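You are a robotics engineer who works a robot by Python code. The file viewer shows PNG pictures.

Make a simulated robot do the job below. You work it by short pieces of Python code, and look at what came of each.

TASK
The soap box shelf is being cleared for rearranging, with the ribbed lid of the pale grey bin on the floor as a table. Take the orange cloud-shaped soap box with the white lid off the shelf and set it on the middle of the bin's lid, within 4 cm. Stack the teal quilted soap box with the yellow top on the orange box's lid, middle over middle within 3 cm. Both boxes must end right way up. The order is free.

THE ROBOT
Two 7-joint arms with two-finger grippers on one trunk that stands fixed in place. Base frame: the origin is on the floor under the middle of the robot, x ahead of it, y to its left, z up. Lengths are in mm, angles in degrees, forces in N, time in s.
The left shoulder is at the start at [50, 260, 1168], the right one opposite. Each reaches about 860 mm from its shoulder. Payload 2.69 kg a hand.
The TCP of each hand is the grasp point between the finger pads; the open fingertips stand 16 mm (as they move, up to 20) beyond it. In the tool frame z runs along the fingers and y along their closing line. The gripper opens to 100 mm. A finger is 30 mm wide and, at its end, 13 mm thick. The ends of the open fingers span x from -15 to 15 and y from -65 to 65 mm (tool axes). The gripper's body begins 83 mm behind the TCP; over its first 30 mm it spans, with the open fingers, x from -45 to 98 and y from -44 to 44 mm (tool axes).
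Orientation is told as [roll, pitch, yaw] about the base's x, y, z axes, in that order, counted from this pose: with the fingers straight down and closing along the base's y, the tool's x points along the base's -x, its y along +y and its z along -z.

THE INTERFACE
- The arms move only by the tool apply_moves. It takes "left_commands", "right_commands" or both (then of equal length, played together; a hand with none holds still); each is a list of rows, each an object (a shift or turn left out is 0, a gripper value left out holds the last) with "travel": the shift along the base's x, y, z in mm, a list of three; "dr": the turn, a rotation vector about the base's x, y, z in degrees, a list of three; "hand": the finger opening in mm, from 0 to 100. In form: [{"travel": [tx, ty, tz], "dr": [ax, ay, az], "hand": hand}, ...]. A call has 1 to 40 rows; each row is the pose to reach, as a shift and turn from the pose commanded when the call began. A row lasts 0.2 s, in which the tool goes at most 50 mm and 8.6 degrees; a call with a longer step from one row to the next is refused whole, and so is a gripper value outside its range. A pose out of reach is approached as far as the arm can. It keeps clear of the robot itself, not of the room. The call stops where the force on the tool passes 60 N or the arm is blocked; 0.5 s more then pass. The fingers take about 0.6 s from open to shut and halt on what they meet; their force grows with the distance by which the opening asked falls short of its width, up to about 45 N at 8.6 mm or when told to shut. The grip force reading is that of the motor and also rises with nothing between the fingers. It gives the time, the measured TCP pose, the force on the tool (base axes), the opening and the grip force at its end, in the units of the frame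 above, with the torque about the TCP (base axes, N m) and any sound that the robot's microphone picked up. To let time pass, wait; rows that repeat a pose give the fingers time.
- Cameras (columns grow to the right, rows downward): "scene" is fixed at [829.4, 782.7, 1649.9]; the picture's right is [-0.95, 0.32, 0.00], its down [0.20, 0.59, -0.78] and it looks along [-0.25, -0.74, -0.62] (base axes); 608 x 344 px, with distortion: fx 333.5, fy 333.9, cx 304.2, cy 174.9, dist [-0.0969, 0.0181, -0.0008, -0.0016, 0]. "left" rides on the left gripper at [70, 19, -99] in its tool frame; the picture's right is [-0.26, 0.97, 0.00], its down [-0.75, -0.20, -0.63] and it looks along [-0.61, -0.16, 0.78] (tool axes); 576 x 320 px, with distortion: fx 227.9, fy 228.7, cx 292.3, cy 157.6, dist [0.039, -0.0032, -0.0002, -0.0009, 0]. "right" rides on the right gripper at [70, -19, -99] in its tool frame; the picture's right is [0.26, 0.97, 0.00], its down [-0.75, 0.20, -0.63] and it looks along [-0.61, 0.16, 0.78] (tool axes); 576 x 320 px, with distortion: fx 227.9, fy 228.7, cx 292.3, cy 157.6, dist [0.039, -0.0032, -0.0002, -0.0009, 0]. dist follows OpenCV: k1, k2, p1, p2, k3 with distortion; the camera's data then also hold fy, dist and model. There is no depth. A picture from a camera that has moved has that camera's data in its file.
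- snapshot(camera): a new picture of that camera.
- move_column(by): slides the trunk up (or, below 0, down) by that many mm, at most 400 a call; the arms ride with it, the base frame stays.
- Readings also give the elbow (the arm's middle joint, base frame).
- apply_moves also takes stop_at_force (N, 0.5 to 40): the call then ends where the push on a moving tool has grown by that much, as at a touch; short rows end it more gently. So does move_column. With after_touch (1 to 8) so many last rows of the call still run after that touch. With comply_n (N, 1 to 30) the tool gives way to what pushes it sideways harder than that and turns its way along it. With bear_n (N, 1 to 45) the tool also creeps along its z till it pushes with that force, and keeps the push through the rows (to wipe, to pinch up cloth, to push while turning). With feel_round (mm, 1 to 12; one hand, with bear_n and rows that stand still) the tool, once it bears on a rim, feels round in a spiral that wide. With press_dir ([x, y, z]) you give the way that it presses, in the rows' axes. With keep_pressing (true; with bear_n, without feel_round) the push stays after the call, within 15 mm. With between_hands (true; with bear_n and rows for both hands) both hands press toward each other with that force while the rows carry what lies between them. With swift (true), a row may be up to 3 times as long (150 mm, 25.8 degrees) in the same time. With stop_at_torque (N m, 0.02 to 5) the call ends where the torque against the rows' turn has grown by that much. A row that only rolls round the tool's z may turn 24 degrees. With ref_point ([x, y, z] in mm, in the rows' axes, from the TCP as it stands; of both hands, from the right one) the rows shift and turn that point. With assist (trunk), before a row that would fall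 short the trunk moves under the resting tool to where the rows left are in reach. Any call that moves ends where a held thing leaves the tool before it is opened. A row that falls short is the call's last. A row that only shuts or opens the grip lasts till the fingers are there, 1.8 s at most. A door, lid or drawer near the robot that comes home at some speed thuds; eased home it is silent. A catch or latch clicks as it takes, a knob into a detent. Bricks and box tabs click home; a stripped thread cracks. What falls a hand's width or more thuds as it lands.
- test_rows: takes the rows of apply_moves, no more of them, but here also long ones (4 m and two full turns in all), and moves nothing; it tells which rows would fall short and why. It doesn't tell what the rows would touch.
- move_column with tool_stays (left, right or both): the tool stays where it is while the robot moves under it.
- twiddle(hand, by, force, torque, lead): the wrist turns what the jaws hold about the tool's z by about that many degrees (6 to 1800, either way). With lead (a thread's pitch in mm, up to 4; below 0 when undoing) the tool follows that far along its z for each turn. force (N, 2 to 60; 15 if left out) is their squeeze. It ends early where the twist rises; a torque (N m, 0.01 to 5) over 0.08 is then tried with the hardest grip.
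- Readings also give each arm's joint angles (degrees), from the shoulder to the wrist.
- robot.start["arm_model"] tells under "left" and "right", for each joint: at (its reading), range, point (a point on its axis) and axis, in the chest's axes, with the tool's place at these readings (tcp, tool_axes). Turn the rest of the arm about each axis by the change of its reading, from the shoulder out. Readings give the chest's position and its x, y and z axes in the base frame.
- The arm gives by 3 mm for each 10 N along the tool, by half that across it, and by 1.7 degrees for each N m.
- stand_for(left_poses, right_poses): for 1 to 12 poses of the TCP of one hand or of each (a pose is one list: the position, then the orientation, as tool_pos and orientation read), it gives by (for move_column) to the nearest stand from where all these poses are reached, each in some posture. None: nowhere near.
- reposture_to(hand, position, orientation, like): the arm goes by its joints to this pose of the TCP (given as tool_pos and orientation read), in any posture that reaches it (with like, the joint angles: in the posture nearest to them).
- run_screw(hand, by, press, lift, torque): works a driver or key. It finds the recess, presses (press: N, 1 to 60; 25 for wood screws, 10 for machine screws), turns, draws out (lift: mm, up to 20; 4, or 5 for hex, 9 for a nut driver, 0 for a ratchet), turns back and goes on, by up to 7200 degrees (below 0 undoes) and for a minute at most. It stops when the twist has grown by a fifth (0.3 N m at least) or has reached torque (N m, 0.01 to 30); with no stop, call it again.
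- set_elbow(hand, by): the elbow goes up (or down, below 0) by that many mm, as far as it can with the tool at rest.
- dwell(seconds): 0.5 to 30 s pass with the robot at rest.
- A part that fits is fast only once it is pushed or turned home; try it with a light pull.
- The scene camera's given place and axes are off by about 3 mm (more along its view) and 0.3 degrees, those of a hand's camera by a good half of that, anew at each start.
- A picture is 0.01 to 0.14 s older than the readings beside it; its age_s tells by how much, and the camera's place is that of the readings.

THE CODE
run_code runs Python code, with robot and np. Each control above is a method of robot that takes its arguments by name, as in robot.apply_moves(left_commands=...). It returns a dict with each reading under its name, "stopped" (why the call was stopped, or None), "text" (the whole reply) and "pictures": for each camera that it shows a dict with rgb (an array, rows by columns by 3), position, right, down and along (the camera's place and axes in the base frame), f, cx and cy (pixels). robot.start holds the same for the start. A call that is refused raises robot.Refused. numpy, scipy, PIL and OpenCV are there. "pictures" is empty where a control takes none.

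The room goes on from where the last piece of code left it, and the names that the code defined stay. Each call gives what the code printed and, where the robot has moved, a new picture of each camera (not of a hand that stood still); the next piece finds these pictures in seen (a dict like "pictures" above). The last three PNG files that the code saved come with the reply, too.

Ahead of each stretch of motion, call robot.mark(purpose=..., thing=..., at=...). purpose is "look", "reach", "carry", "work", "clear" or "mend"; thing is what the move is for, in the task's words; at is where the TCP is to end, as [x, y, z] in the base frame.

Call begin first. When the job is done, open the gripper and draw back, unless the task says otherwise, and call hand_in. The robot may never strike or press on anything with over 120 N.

Request:
begin()

```text
The code runs in /workdir/runs/start0.
clock: 0.0
left_tool_pos: [374.9, -22.6, 1164.6]
left_orientation: [-0.1, -0.1, 0.2]
left_ft_force: [-0.5, 0.6, -0.3]
left_ft_torque: [0.02, -0.02, 0.02]
left_grip_width: 99.9
left_grip_force: 0.0
left_joint angles: [110.4, 7.9, -77.2, 93.1, -68.5, 103.6, -89.9]
left_elbow: [359.4, 288.5, 1288.2]
right_tool_pos: [313.4, -406.5, 1161.4]
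right_orientation: [0.0, -0.1, 0.0]
right_ft_force: [0.3, 0.6, 0.2]
right_ft_torque: [0.0, 0.03, -0.03]
right_grip_width: 99.9
right_grip_force: 0.0
right_joint angles: [9.1, 108.8, 18.7, 119.7, -59.1, 103.4, -144.9]
right_elbow: [50.8, -570.2, 1282.8]
trunk travel left (down, up): [-226.0, 97.0]
chest position: [0.1, 0.1, 1167.6]
chest axes: [[1.0, 0.0002, 0.0], [-0.0002, 1.0, 0.0], [0.0, 0.0, 1.0]]
at 0 s; pictures: scene, right, left
```

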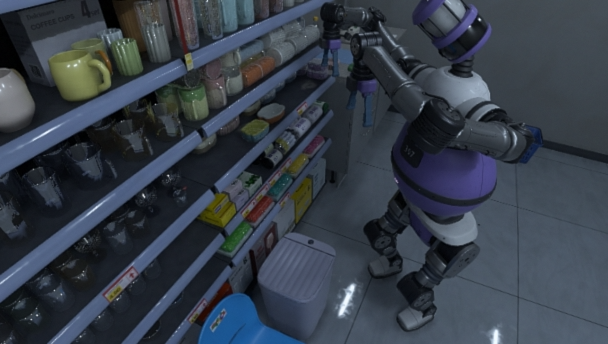

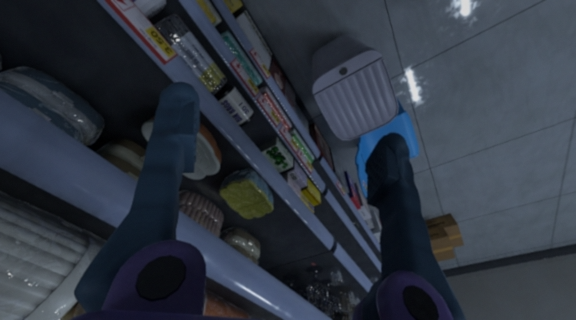

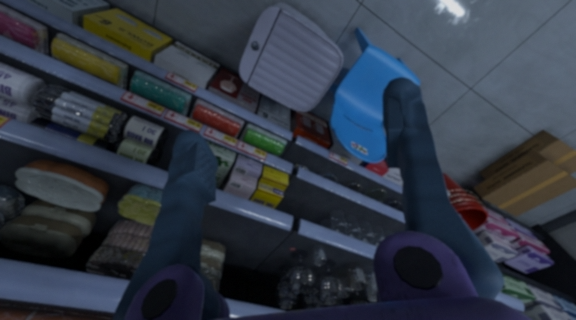

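```python
import cv2, json
from PIL import Image
S=robot.start
print([k for k in S.keys()])
P0=S['pictures']
for c,p in P0.items():
    print(c,{k:(v if k!='rgb' else v.shape) for k,v in p.items()})
    Image.fromarray(p['rgb']).resize((p['rgb'].shape[1]*3,p['rgb'].shape[0]*3),Image.LANCZOS).save(f'{c}0.png')
print(json.dumps(S['arm_model']))
```

```text
['stopped', 'text', 'clock', 'left_tool_pos', 'left_orientation', 'left_ft_force', 'left_ft_torque', 'left_grip_width', 'left_grip_force', 'left_joint angles', 'left_elbow', 'right_tool_pos', 'right_orientation', 'right_ft_force', 'right_ft_torque', 'right_grip_width', 'right_grip_force', 'right_joint angles', 'right_elbow', 'trunk travel left (down, up)', 'chest position', 'chest axes', 'pictures', 'arm_model']
scene {'position': array([ 829.4,  782.7, 1649.9]), 'right': array([-0.946 ,  0.3242,  0.    ]), 'down': array([ 0.2026,  0.5913, -0.7806]), 'along': array([-0.2531, -0.7384, -0.625 ]), 'f': 333.5, 'cx': 304.2, 'cy': 174.9, 'fy': 333.9, 'dist': array([-0.0969,  0.0181, -0.0008, -0.0016,  0.    ]), 'model': 'radial', 'age_s': 0.116, 'rgb': (344, 608, 3)}
right {'position': array([ 244.5, -426.1, 1260.5]), 'right': array([-0.2575,  0.9663, -0.0013]), 'down': array([0.75  , 0.2007, 0.6303]), 'along': array([ 0.6093,  0.1614, -0.7763]), 'f': 227.9, 'cx': 292.3, 'cy': 157.6, 'fy': 228.7, 'dist': array([ 0.039 , -0.0032, -0.0002, -0.0009,  0.    ]), 'model': 'radial', 'age_s': 0.1, 'rgb': (320, 576, 3)}
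left {'position': array([ 307.2,   -4.4, 1262.3]), 'right': array([0.2565, 0.9665, 0.002 ]), 'down': array([ 0.7491, -0.2001,  0.6315]), 'along': array([ 0.6108, -0.1604, -0.7754]), 'f': 227.9, 'cx': 292.3, 'cy': 157.6, 'fy': 228.7, 'dist': array([ 0.039 , -0.0032, -0.0002, -0.0009,  0.    ]), 'model': 'radial', 'age_s': 0.107, 'rgb': (320, 576, 3)}
{"left": {"at": [110.4, 7.86, -77.21, 93.08, -68.5, 103.61, -89.86], "range": [[-66.0, 170.0], [-23.0, 147.0], [-147.0, 147.0], [2.0, 144.0], [-164.0, 164.0], [-115.0, 115.0], [-172.0, 172.0]], "point": [[50.0, 191.4, 0.0], [50.0, 260.0, 0.0], [141.9, 273.5, 34.2], [357.4, 285.8, 119.0], [375.7, 188.0, 150.3], [375.2, -23.5, 201.4], [375.4, -23.5, 146.4]], "axis": [[0.0, -1.0, 0.0], [-0.3486, 0.0, 0.9373], [-0.9285, -0.1367, -0.3453], [0.3683, -0.2194, -0.9034], [0.0022, 0.972, -0.2351], [1.0, -0.0017, 0.0025], [-0.0025, -0.0002, 1.0]], "slides": [false, false, false, false, false, false, false], "tcp": [375.8, -23.5, -3.6], "tool_axes": [[-1.0, -0.0008, -0.0025], [-0.0008, 1.0, 0.0002], [0.0025, 0.0002, -1.0]]}, "right": {"at": [9.1, 108.82, 18.7, 119.71, -59.08, 103.43, -144.9], "range": [[-66.0, 170.0], [-23.0, 147.0], [-147.0, 147.0], [2.0, 144.0], [-164.0, 164.0], [-115.0, 115.0], [-172.0, 172.0]], "point": [[50.0, -191.4, 0.0], [50.0, -260.0, 0.0], [45.0, -353.7, 31.5], [50.9, -570.3, 114.1], [140.3, -528.5, 147.9], [313.5, -406.8, 198.5], [313.5, -406.8, 143.5]], "axis": [[0.0, -1.0, 0.0], [-0.9874, 0.0, -0.1582], [-0.051, -0.9465, 0.3185], [-0.4584, 0.3056, 0.8346], [0.7959, 0.559, 0.2325], [-0.5748, 0.8183, 0.0004], [-0.0001, 0.0004, -1.0]], "slides": [false, false, false, false, false, false, false], "tcp": [313.5, -406.7, -6.5], "tool_axes": [[-1.0, 0.0003, 0.0001], [0.0003, 1.0, 0.0004], [-0.0001, 0.0004, -1.0]]}}
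at 0 s; pictures: scene0.png, right0.png, left0.png
```

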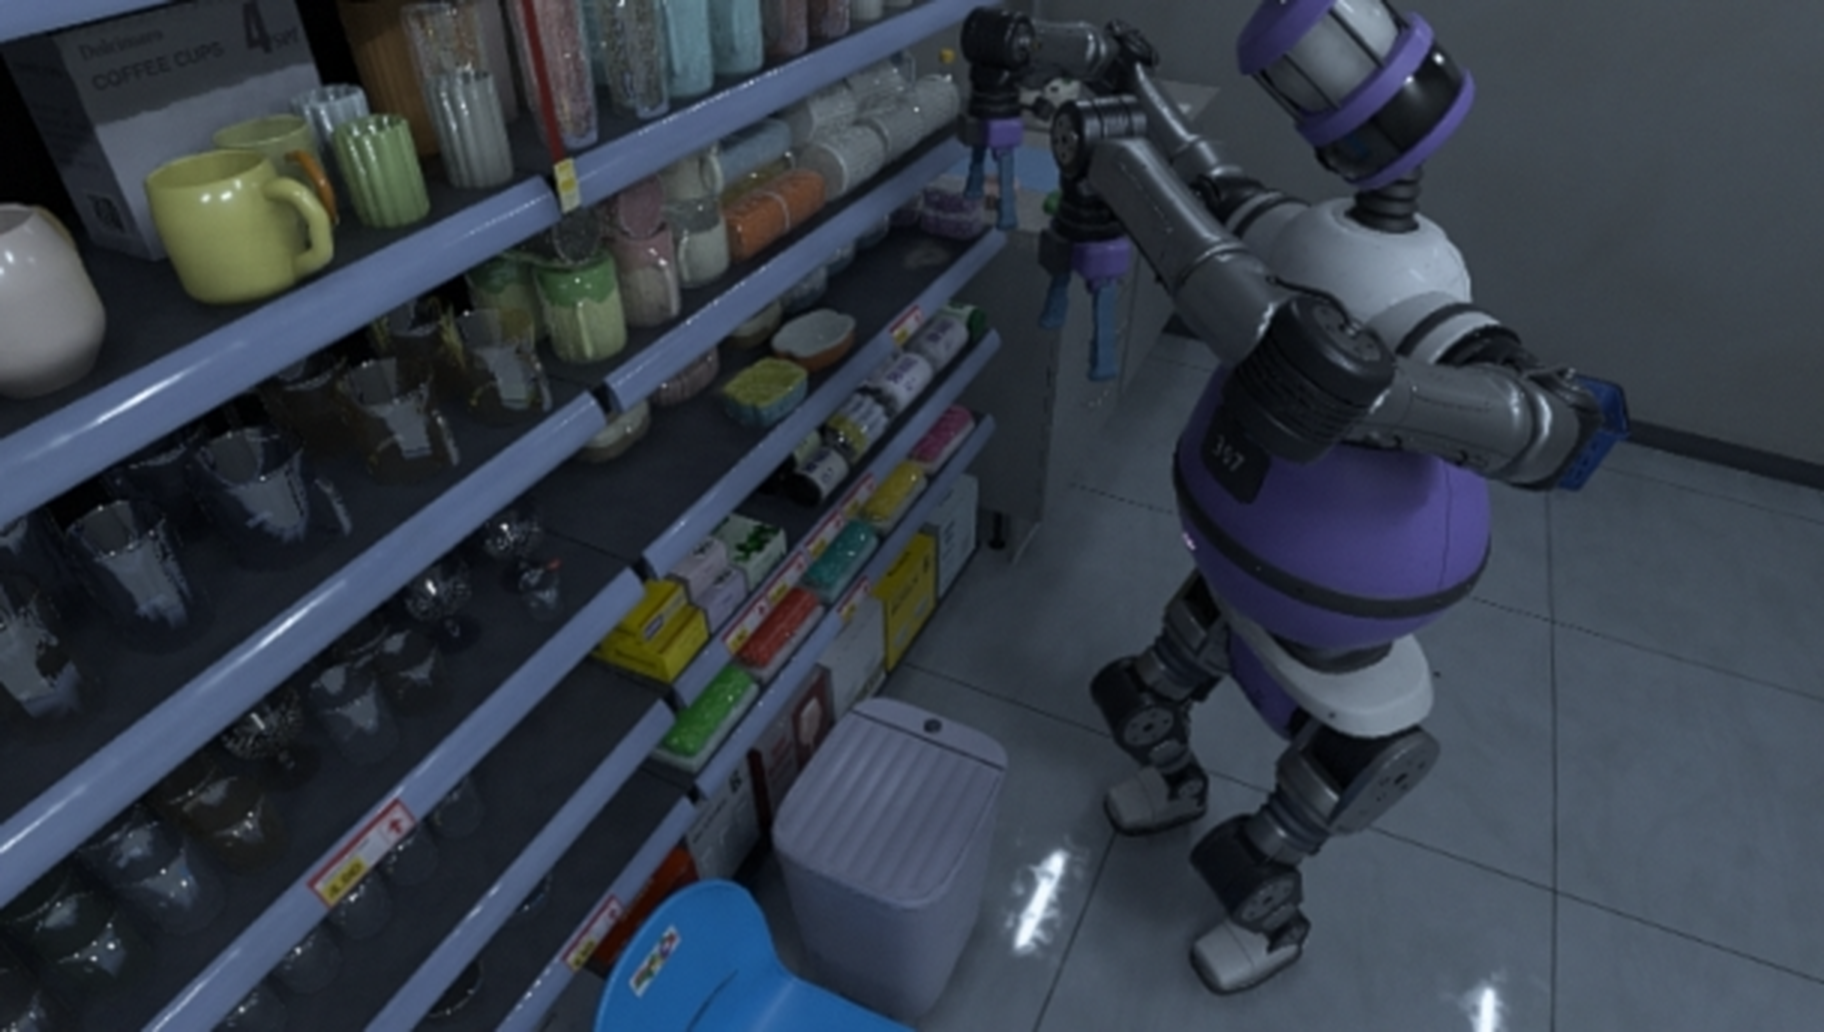

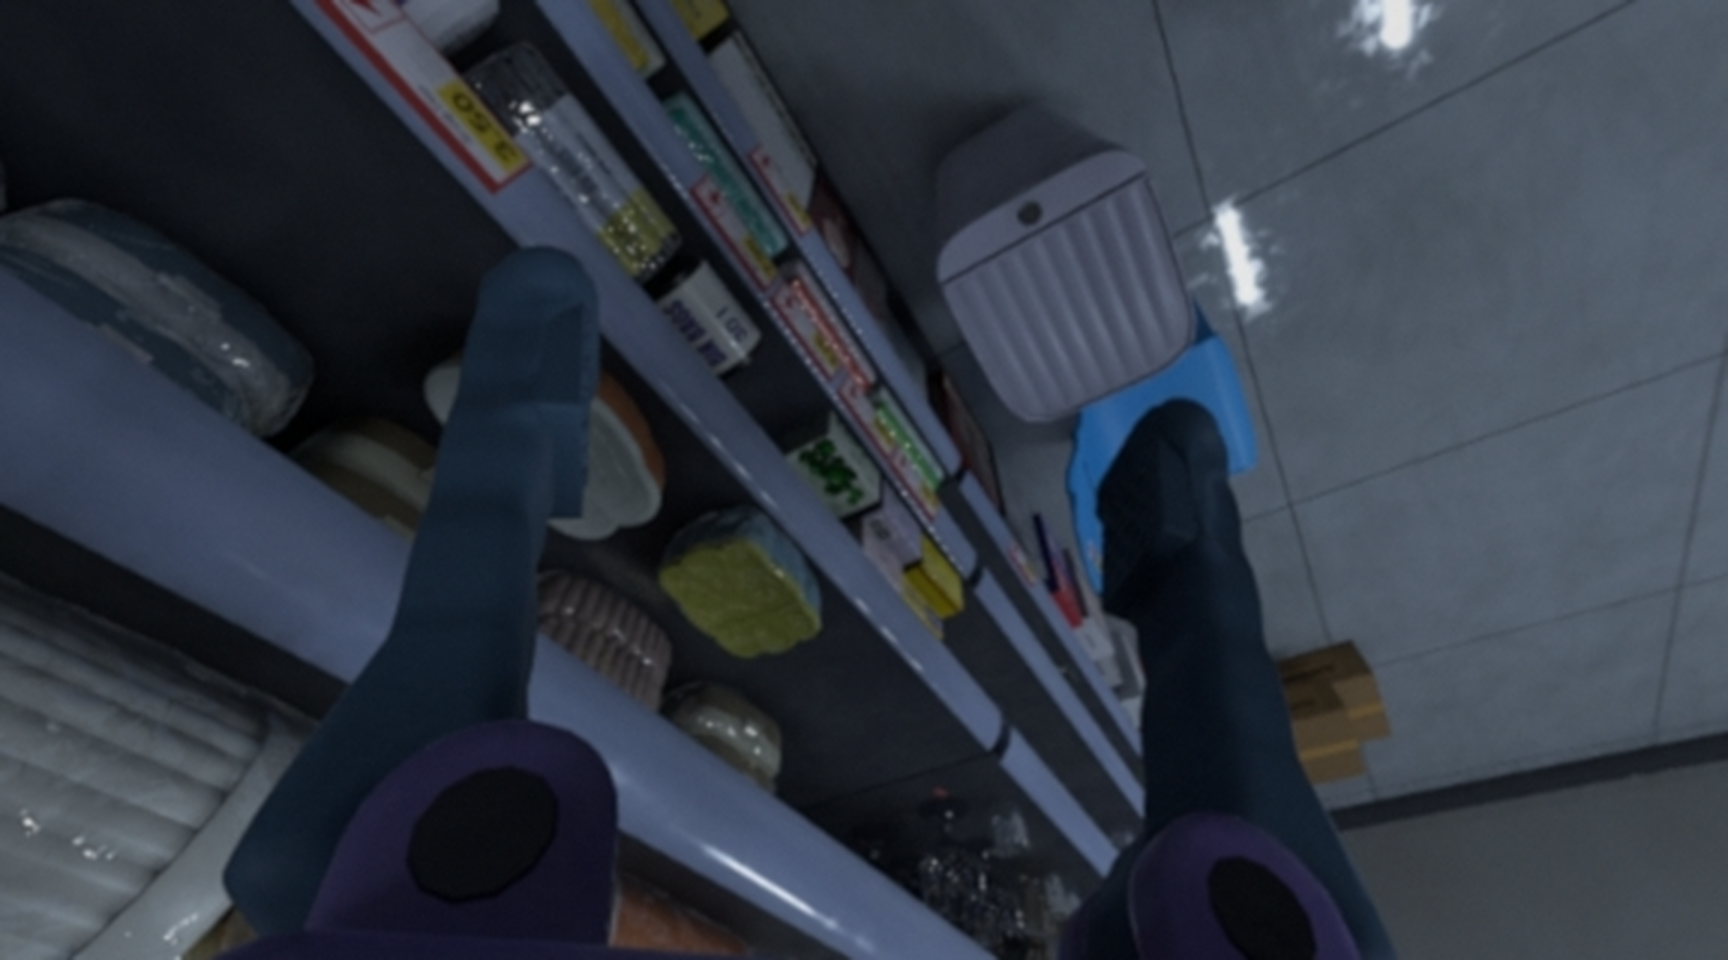

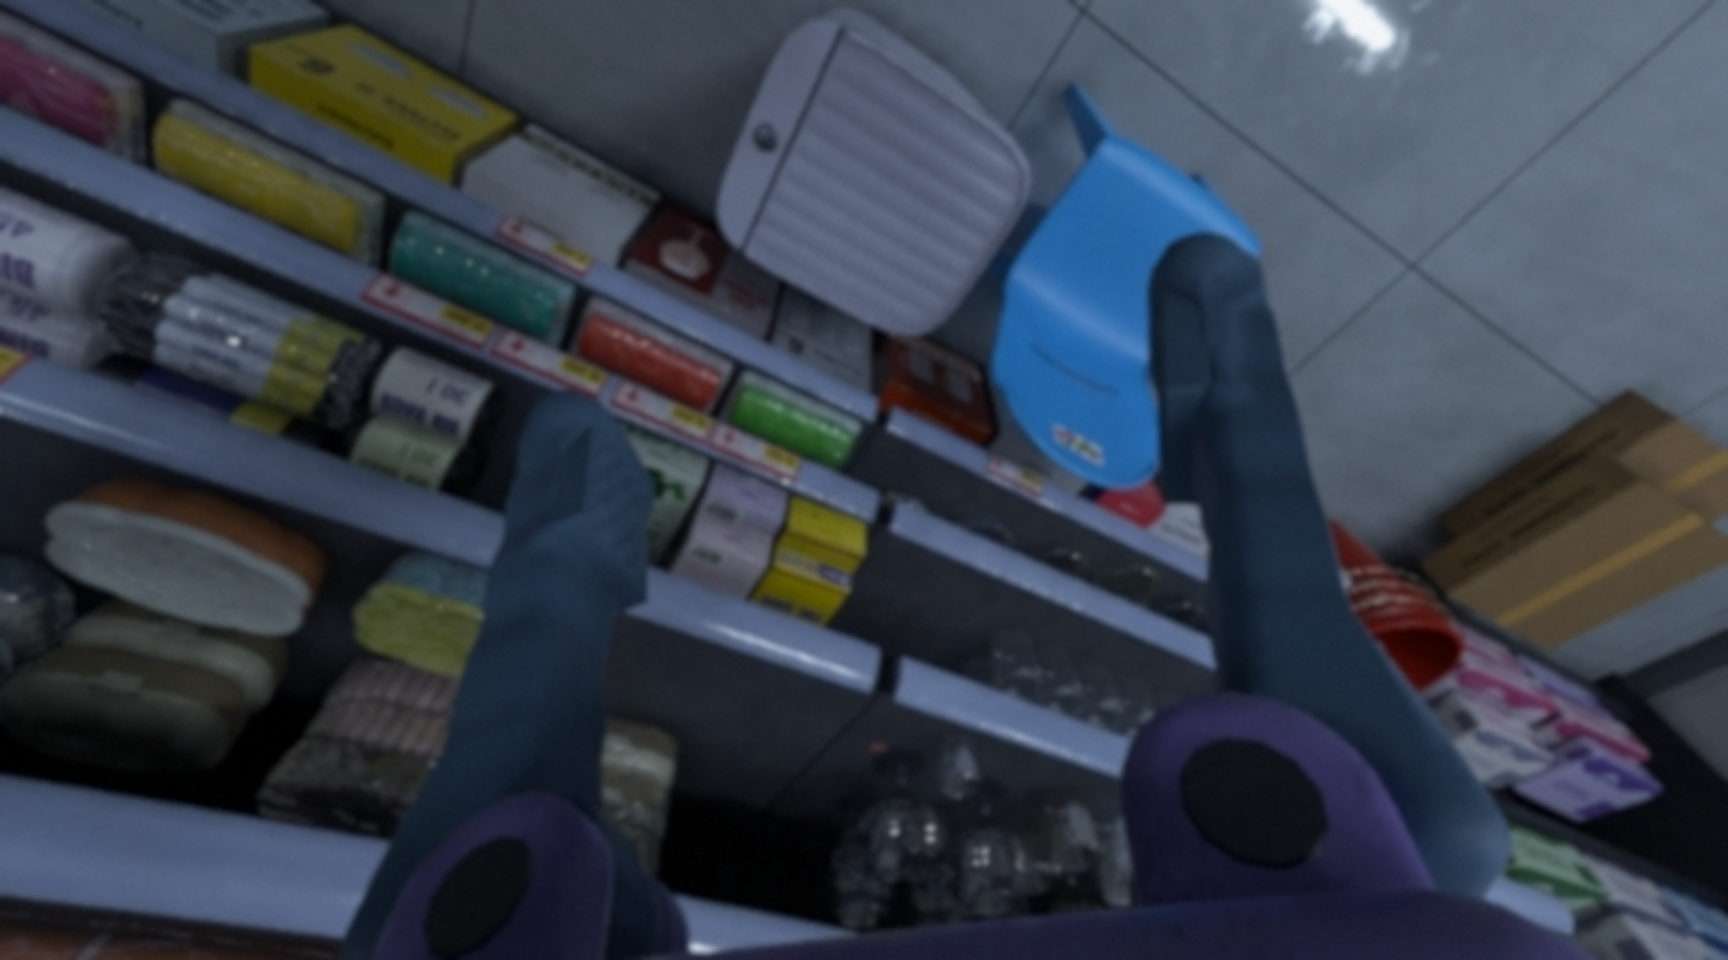

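```python
def avgpic(cam,n=6):
    ps=[robot.snapshot(camera=cam)['pictures'][cam] for _ in range(n)]
    p=dict(ps[-1]); p['rgb']=np.mean([q['rgb'].astype(float) for q in ps],0)
    return p
def K(p): return np.array([[p['f'],0,p['cx']],[0,p.get('fy',p['f']),p['cy']],[0,0,1.]])
def Rm(p): return np.array([p['right'],p['down'],p['along']],float)
def ray(p,u,v):
    x=cv2.undistortPointsIter(np.array([[[u,v]]],float),K(p),np.array(p['dist'],float),None,None,(cv2.TERM_CRITERIA_COUNT|cv2.TERM_CRITERIA_EPS,50,1e-9))[0,0]
    d=Rm(p).T@np.array([x[0],x[1],1]); return np.array(p['position'],float),d/np.linalg.norm(d)
def proj(p,X):
    X=np.atleast_2d(np.array(X,float)); Xc=(X-p['position'])@Rm(p).T
    uv,_=cv2.projectPoints(Xc,np.zeros(3),np.zeros(3),K(p),np.array(p['dist'],float)); return uv[:,0]
def tri(obs):
    A=np.zeros((3,3));b=np.zeros(3);rs=[]
    for p,u,v in obs:
        o,d=ray(p,u,v);M=np.eye(3)-np.outer(d,d);A+=M;b+=M@o;rs.append((o,M))
    X=np.linalg.solve(A,b);return X.round(1),[round(float(np.linalg.norm(M@(X-o))),1) for o,M in rs]
def onz(p,u,v,z):
    o,d=ray(p,u,v);return (o+d*(z-o[2])/d[2]).round(1)
def onx(p,u,v,x):
    o,d=ray(p,u,v);return (o+d*(x-o[0])/d[0]).round(1)
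def crop(p,u0,v0,u1,v1,s,name,gam=0.7,pts=None,step=10):
    im=np.clip(p['rgb'][v0:v1,u0:u1].astype(float),0,255)
    im=(255*(im/255)**gam).astype(np.float32)
    im=np.clip(cv2.resize(im,None,fx=s,fy=s,interpolation=cv2.INTER_CUBIC),0,255).astype(np.uint8).copy()
    for u in range((u0//step+1)*step,u1,step):
        x=int((u-u0+.5)*s); cv2.line(im,(x,0),(x,8),(255,255,0),1); cv2.putText(im,str(u),(x-12,20),0,0.4,(255,255,0),1)
        for v in range((v0//step+1)*step,v1,step):
            cv2.circle(im,(x,int((v-v0+.5)*s)),1,(255,255,0),-1)
    for v in range((v0//step+1)*step,v1,step):
        y=int((v-v0+.5)*s); cv2.line(im,(0,y),(8,y),(255,255,0),1); cv2.putText(im,str(v),(10,y+4),0,0.4,(255,255,0),1)
    if pts is not None:
        for u,v in pts:
            if abs(u)<5000 and abs(v)<5000: cv2.circle(im,(int((u-u0+.5)*s),int((v-v0+.5)*s)),2,(255,0,0),-1)
    Image.fromarray(im).save(name)
A0={c:avgpic(c) for c in ['scene','left','right']}
crop(A0['scene'],215,85,315,165,12,'a.png')
crop(A0['left'],0,130,200,290,7,'b.png')
crop(A0['right'],125,100,300,240,8,'c.png')
```

```text
at 0 s; pictures: a.png, b.png, c.png
```

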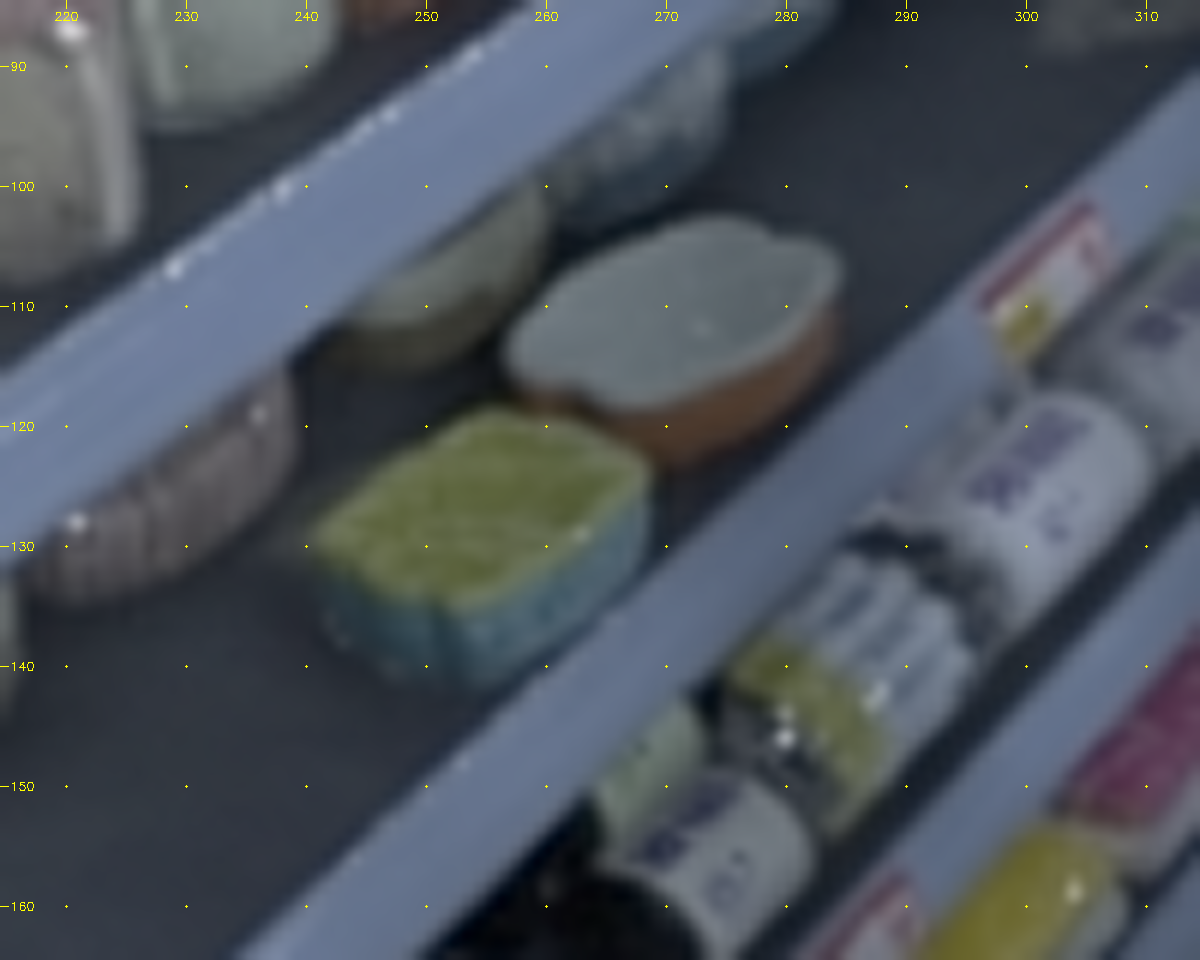

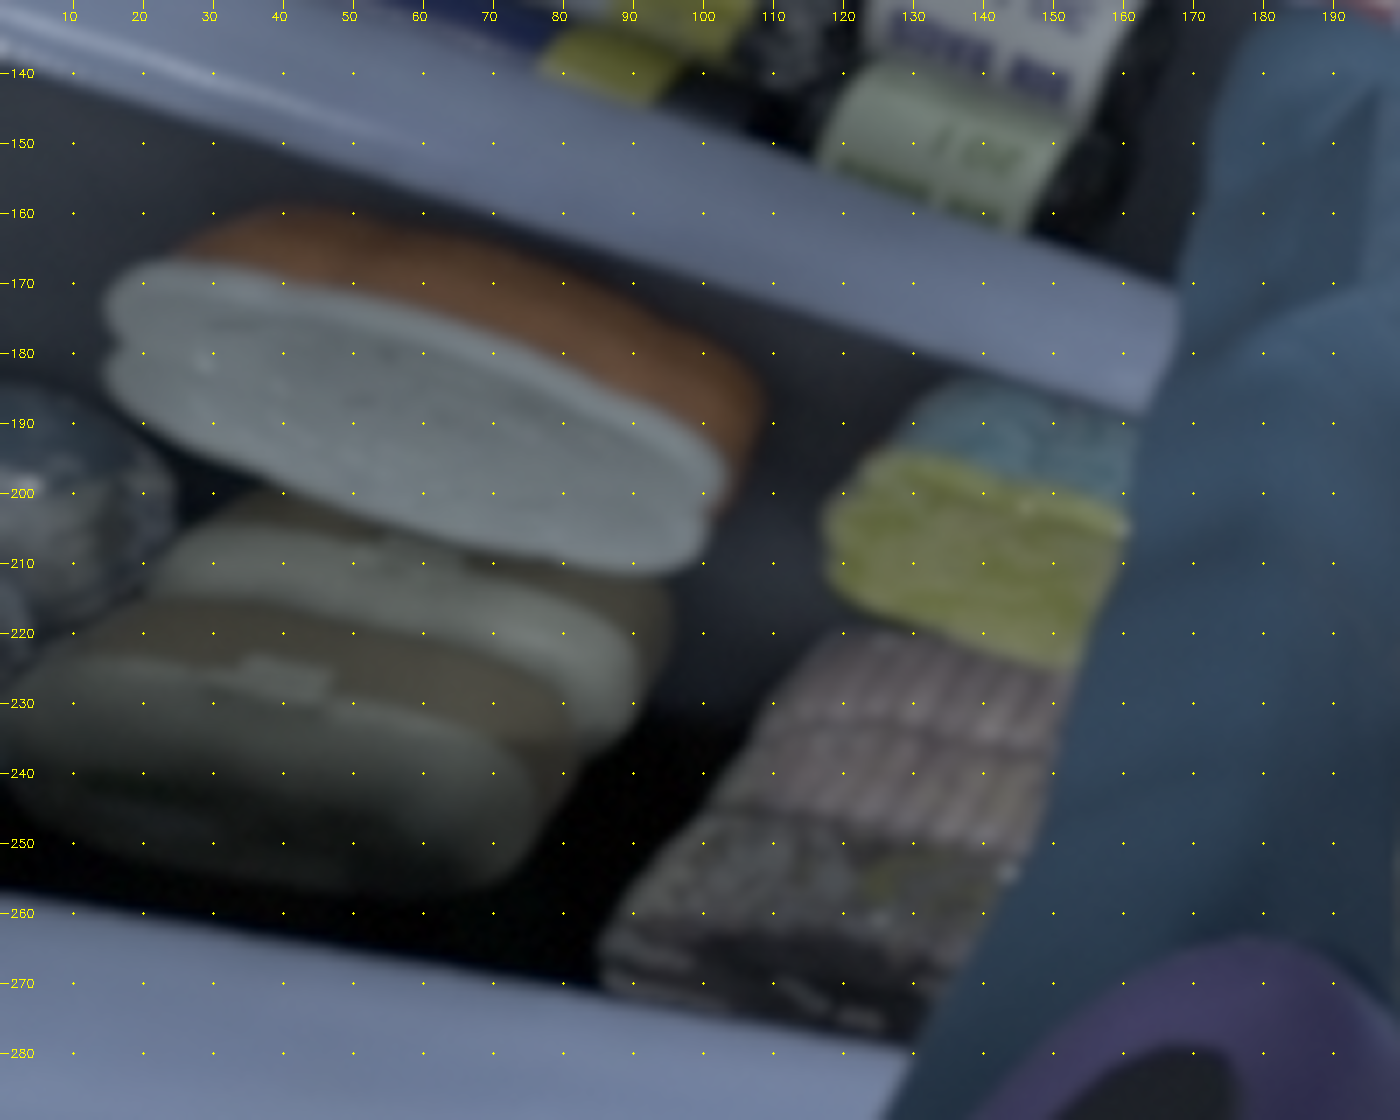

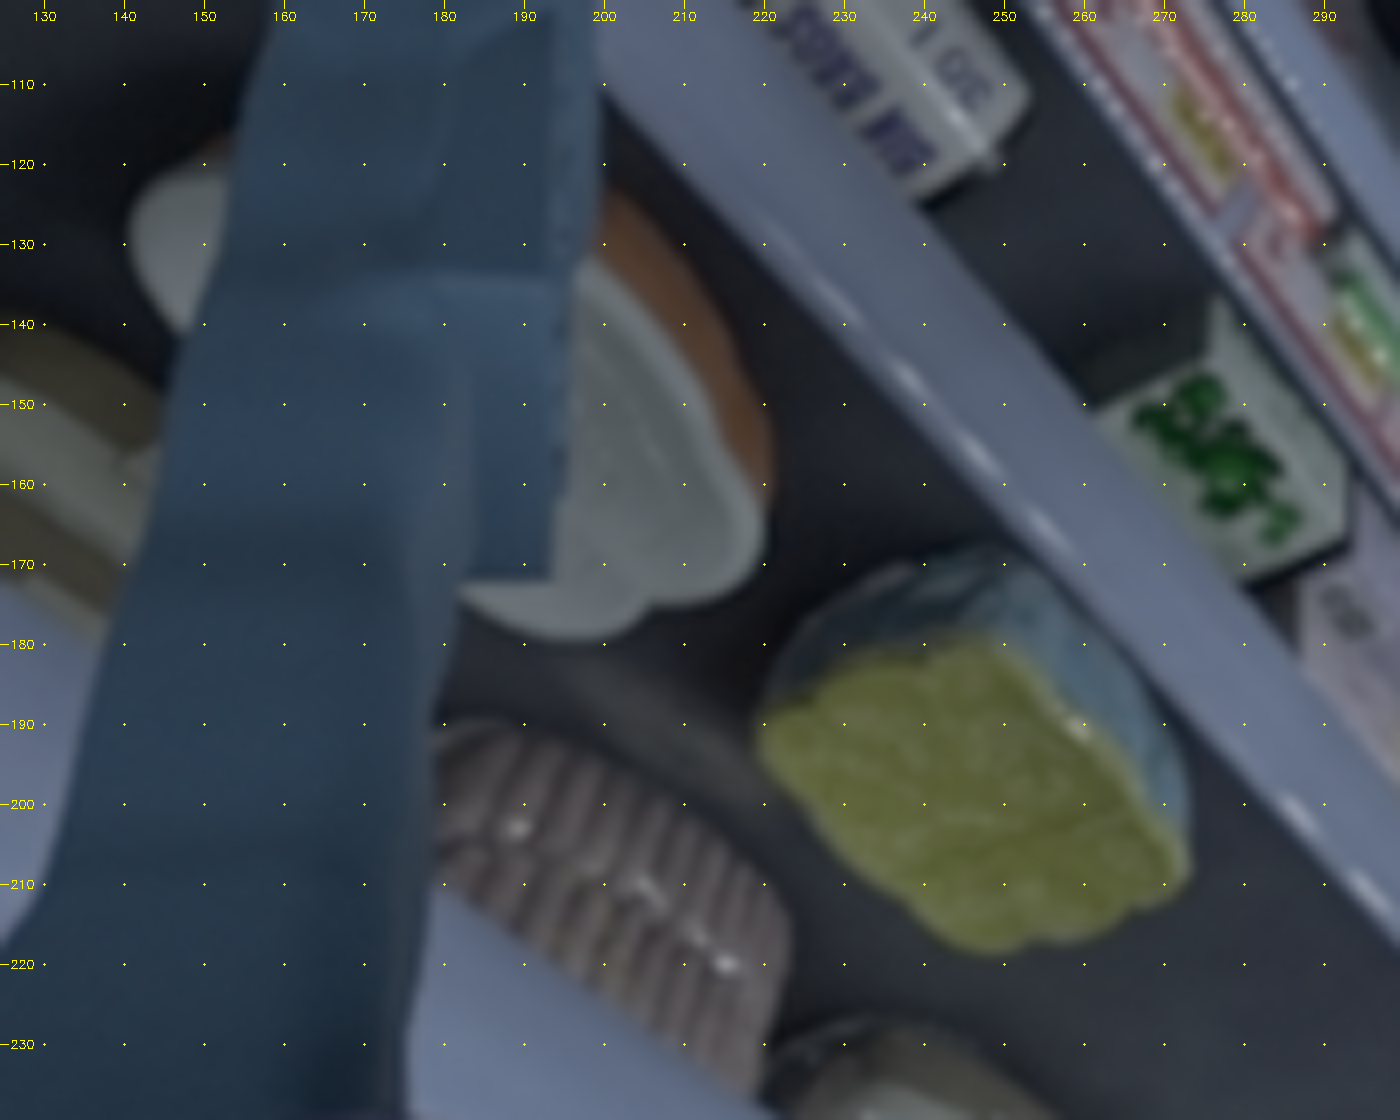

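```python
s,l,r=A0['scene'],A0['left'],A0['right']
print('orange notch +y',tri([(s,262.5,117),(l,101,204),(r,205.5,175.5)]))
print('orange notch -y',tri([(s,279,104),(l,17,178.5)]))
print('teal centre',tri([(s,254.5,126.5),(r,246,199)]))
print('teal corner front +y',tri([(s,252.5,135),(r,272.5,208)]))
print('teal corner back +y',tri([(s,241,129.5),(r,247,218)]))
print('teal corner back -y',tri([(s,255,118.5),(r,219.5,191),(l,119,212)]))
print('teal corner front -y',tri([(s,268.5,123.5),(r,247,179.5),(l,127,195)]))
print('bin button',tri([(s,933/3-.33,725/3-.33),(l,765/3-.33,137/3-.33),(r,1029/3-.33,213/3-.33)]))
crop(s,170,110,250,250,8,'a.png')
crop(l,260,120,340,260,8,'b.png')
crop(r,290,140,370,280,8,'c.png')
```

```text
orange notch +y (array([ 584. , -507.4,  934.5]), [2.8, 3.5, 3.8])
orange notch -y (array([ 481. , -593.9,  936.1]), [3.4, 3.4])
teal centre (array([ 632.8, -426. ,  939.9]), [1.8, 1.8])
teal corner front +y (array([ 653.2, -365.5,  937. ]), [3.2, 3.2])
teal corner back +y (array([ 691.6, -414.8,  943.7]), [1.4, 1.4])
teal corner back -y (array([ 616.4, -481.8,  941.9]), [5.4, 1.6, 5.2])
teal corner front -y (array([ 572.5, -430.5,  938.8]), [2.6, 0.9, 3.3])
bin button (array([ 466.7, -178.7,  423.8]), [1.8, 3.2, 1.7])
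at 0 s; pictures: a.png, b.png, c.png
```

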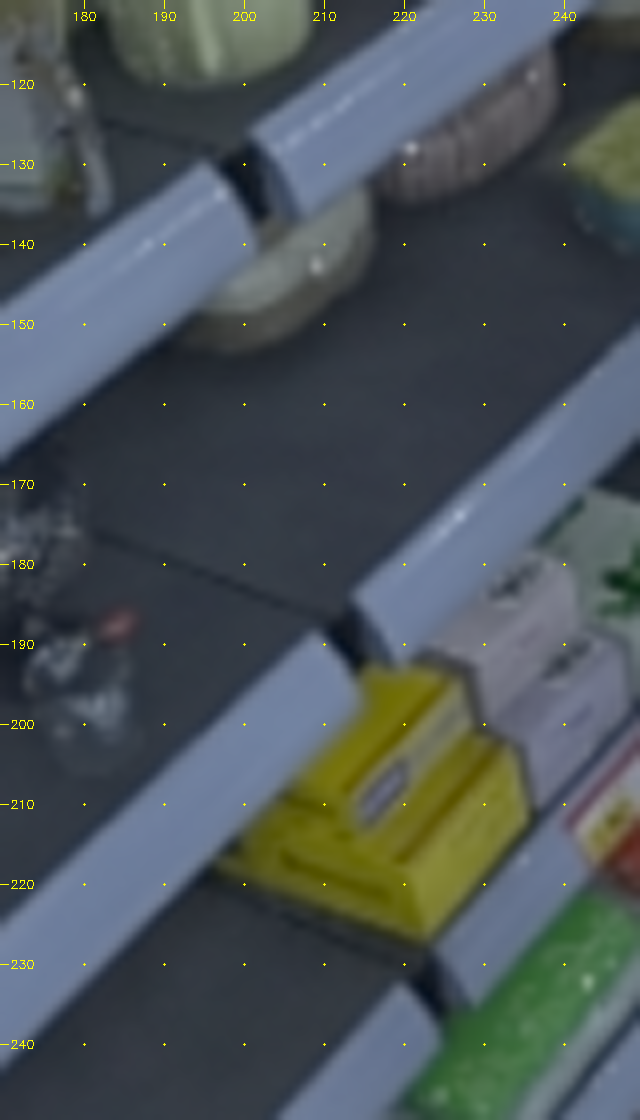

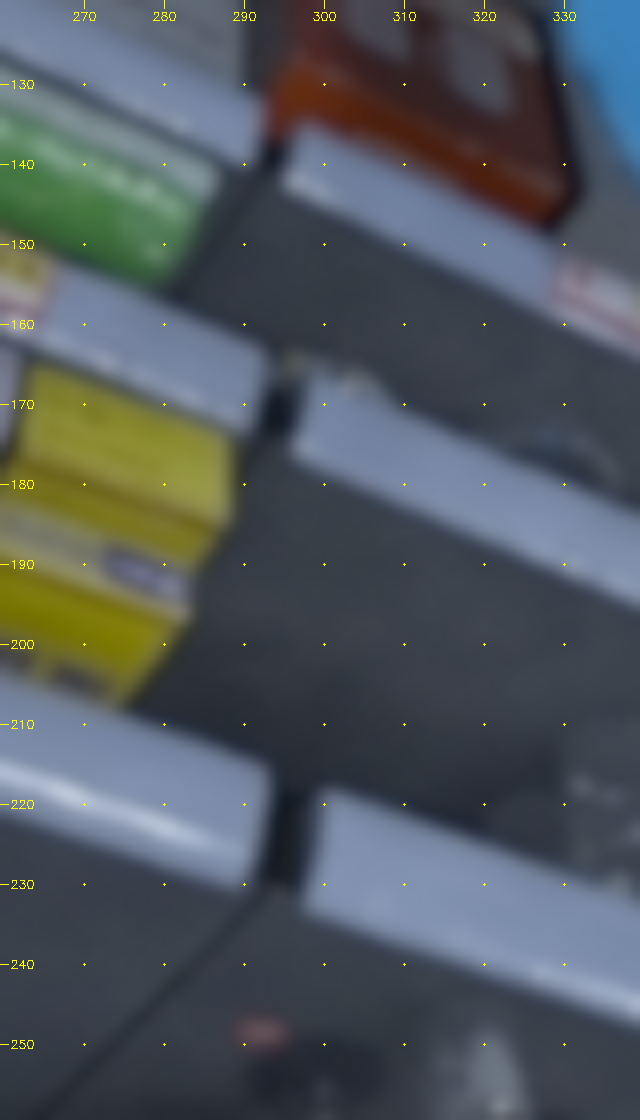

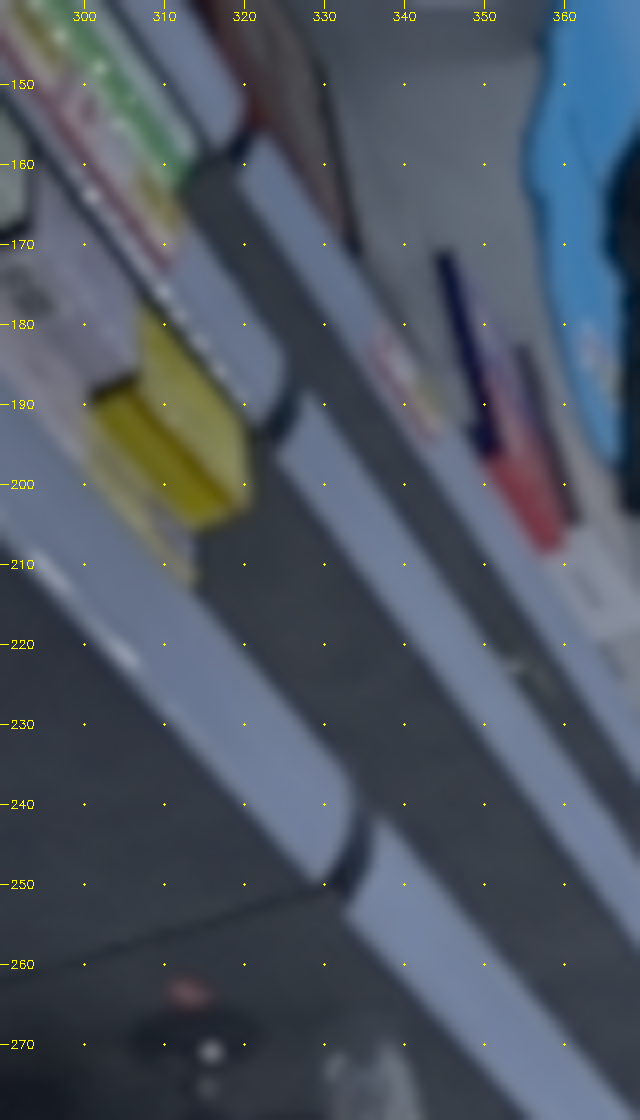

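```python
print('rail top end -y side',tri([(s,213.5,183.8),(l,290.5,230.7),(r,329.5,250)]))
print('rail bottom end',tri([(s,219,192.5),(l,293.5,215.5),(r,333.7,238)]))
print('rail2 top end',tri([(s,209,188.3),(l,297.3,233),(r,332.5,254)]))
print('lower rail top end',tri([(s,223.5,228),(l,291,174),(r,321.5,193)]))
print('red dot',tri([(s,184,187.7),(l,292,248.5),(r,313,263.5)]))
crop(s,245,215,345,344,8,'a.png')
crop(l,225,0,355,125,8,'b.png')
crop(r,300,25,415,150,8,'c.png')
```

```text
rail top end -y side (array([ 841.4, -152.2,  901.8]), [2.9, 2.3, 1.0])
rail bottom end (array([ 827.9, -139.5,  867. ]), [4.6, 4.4, 0.7])
rail2 top end (array([ 859.3, -136. ,  901. ]), [1.8, 2.0, 0.5])
lower rail top end (array([ 841.6, -152.4,  675.5]), [2.6, 3.1, 1.2])
red dot (array([ 941.9, -172.4,  896.2]), [2.7, 1.8, 1.6])
at 0 s; pictures: a.png, b.png, c.png
```

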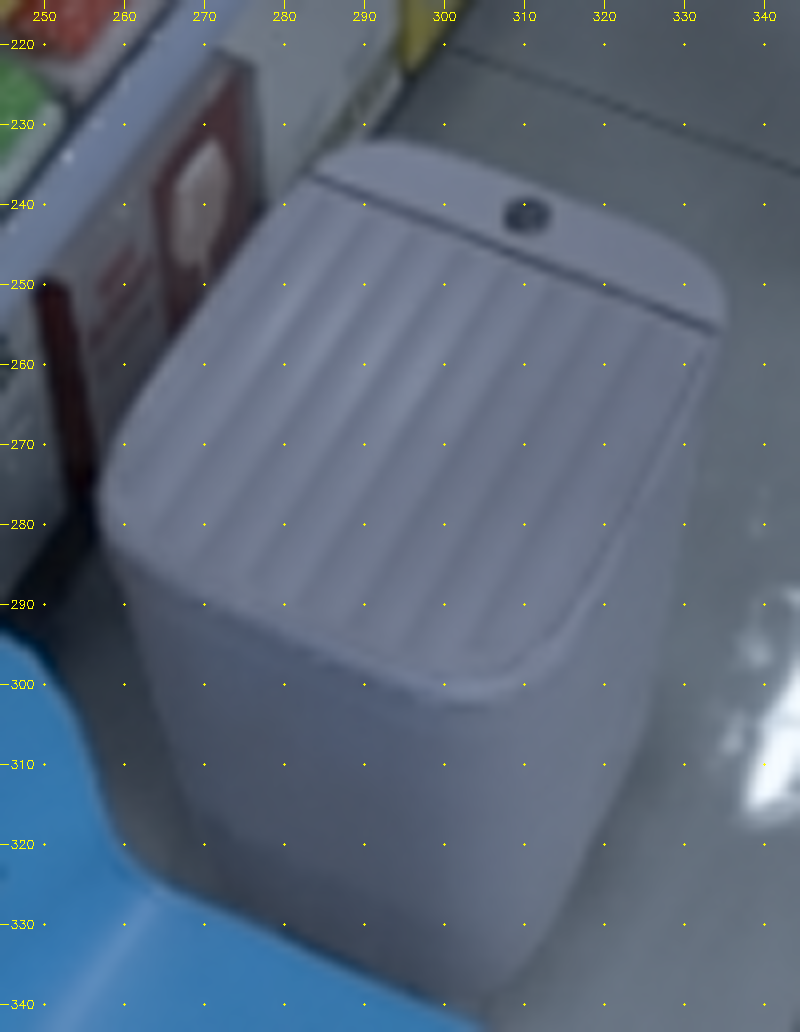

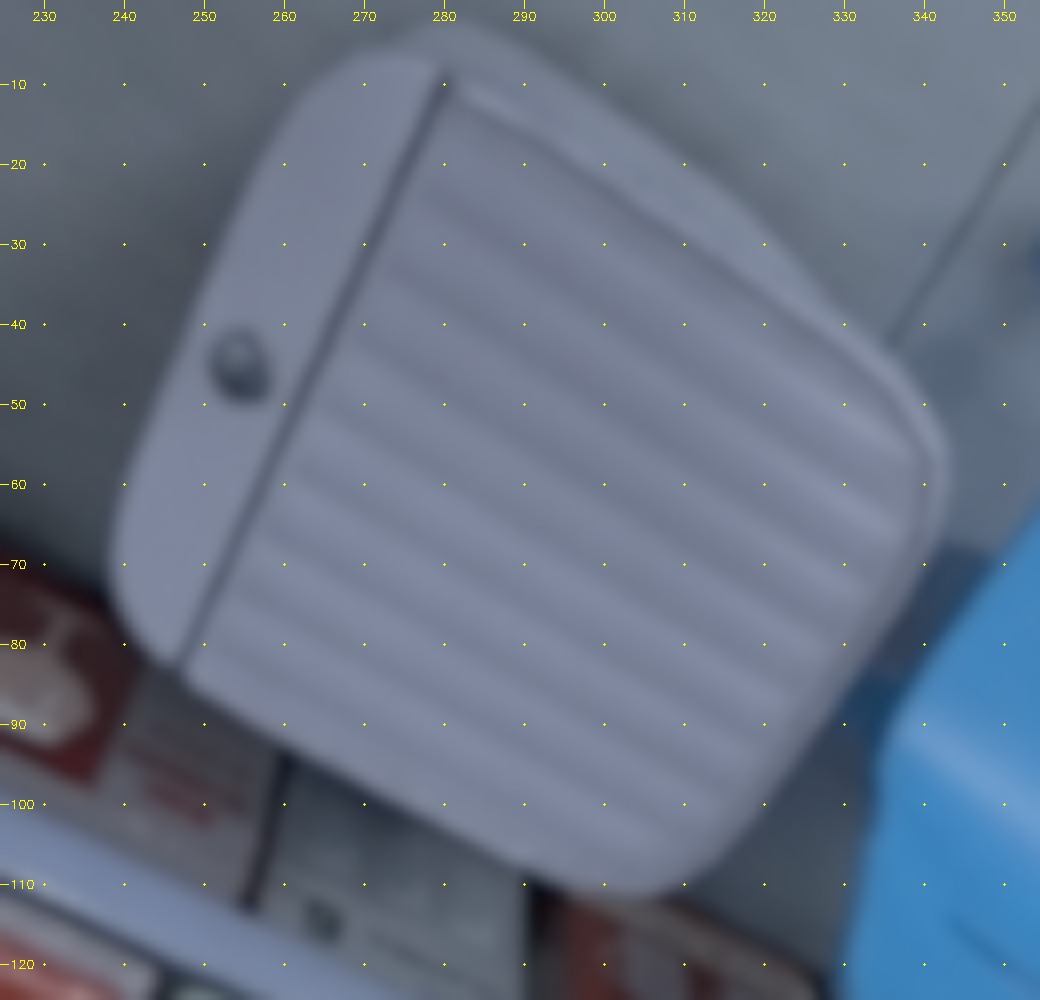

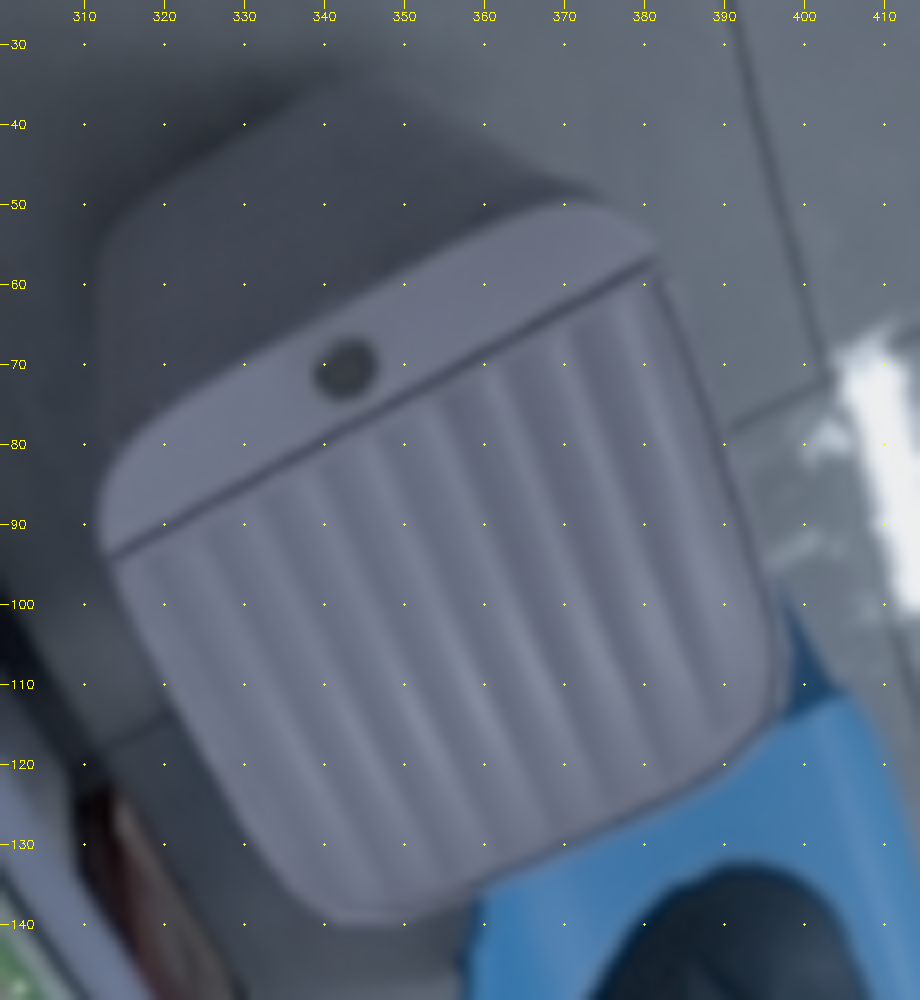

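```python
print(tri([(s,283.3,236.5),(l,246.8,83),(r,313,94.5)]))
print(tri([(s,334.5,256),(l,280.5,8.5),(r,381.5,56.5)]))
print(tri([(s,310.3,241.4),(l,254.5,45.3),(r,342.7,70.6)]))
def ortho(p,z,x0,x1,y0,y1,sc=2,gam=.7,step=50):
    # up = +x , left = +y
    H=int((x1-x0)*sc);W=int((y1-y0)*sc)
    xs=x1-(np.arange(H)+.5)/sc; ys=y1-(np.arange(W)+.5)/sc
    X=np.stack([np.repeat(xs,W),np.tile(ys,H),np.full(H*W,z)],1)
    Xc=(X-p['position'])@Rm(p).T
    x=Xc[:,0]/Xc[:,2];y=Xc[:,1]/Xc[:,2];r2=x*x+y*y;k1,k2,p1,p2,k3=p['dist']
    f=1+k1*r2+k2*r2*r2
    u=(x*f+2*p1*x*y+p2*(r2+2*x*x))*p['f']+p['cx'];v=(y*f+p1*(r2+2*y*y)+2*p2*x*y)*p['fy']+p['cy']
    bad=(Xc[:,2]<=0)|(r2>3);u[bad]=-10;v[bad]=-10
    im=(255*(np.clip(p['rgb'],0,255)/255)**gam).astype(np.float32)
    o=np.clip(cv2.remap(im,u.reshape(H,W).astype(np.float32),v.reshape(H,W).astype(np.float32),cv2.INTER_CUBIC),0,255).astype(np.uint8)
    for xx in range((x0//step+1)*step,x1,step):
        cv2.putText(o,str(xx),(2,int((x1-xx)*sc)+4),0,.4,(255,255,0),1)
        for yy in range((y0//step+1)*step,y1,step):
            cv2.circle(o,(int((y1-yy)*sc),int((x1-xx)*sc)),1,(255,255,0),-1)
    for yy in range((y0//step+1)*step,y1,step):
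        cv2.putText(o,str(yy),(int((y1-yy)*sc)-15,12),0,.4,(255,255,0),1)
    return o
Image.fromarray(np.hstack([ortho(p,425,330,800,-320,150,1.3) for p in (s,l,r)])).save('a.png')
Image.fromarray(np.hstack([ortho(p,938,400,780,-700,-320,1.7) for p in (s,l,r)])).save('b.png')
Image.fromarray(np.hstack([ortho(p,901,100,1100,-1000,0,.6,step=100) for p in (s,l,r)])).save('c.png')
```

```text
(array([ 580.1, -253.4,  419.9]), [1.2, 2.2, 1.3])
(array([391.1, -65.8, 418.4]), [2.3, 3.6, 1.9])
(array([ 467.2, -179.1,  423. ]), [2.5, 3.1, 1.0])
at 0 s; pictures: a.png, b.png, c.png
```

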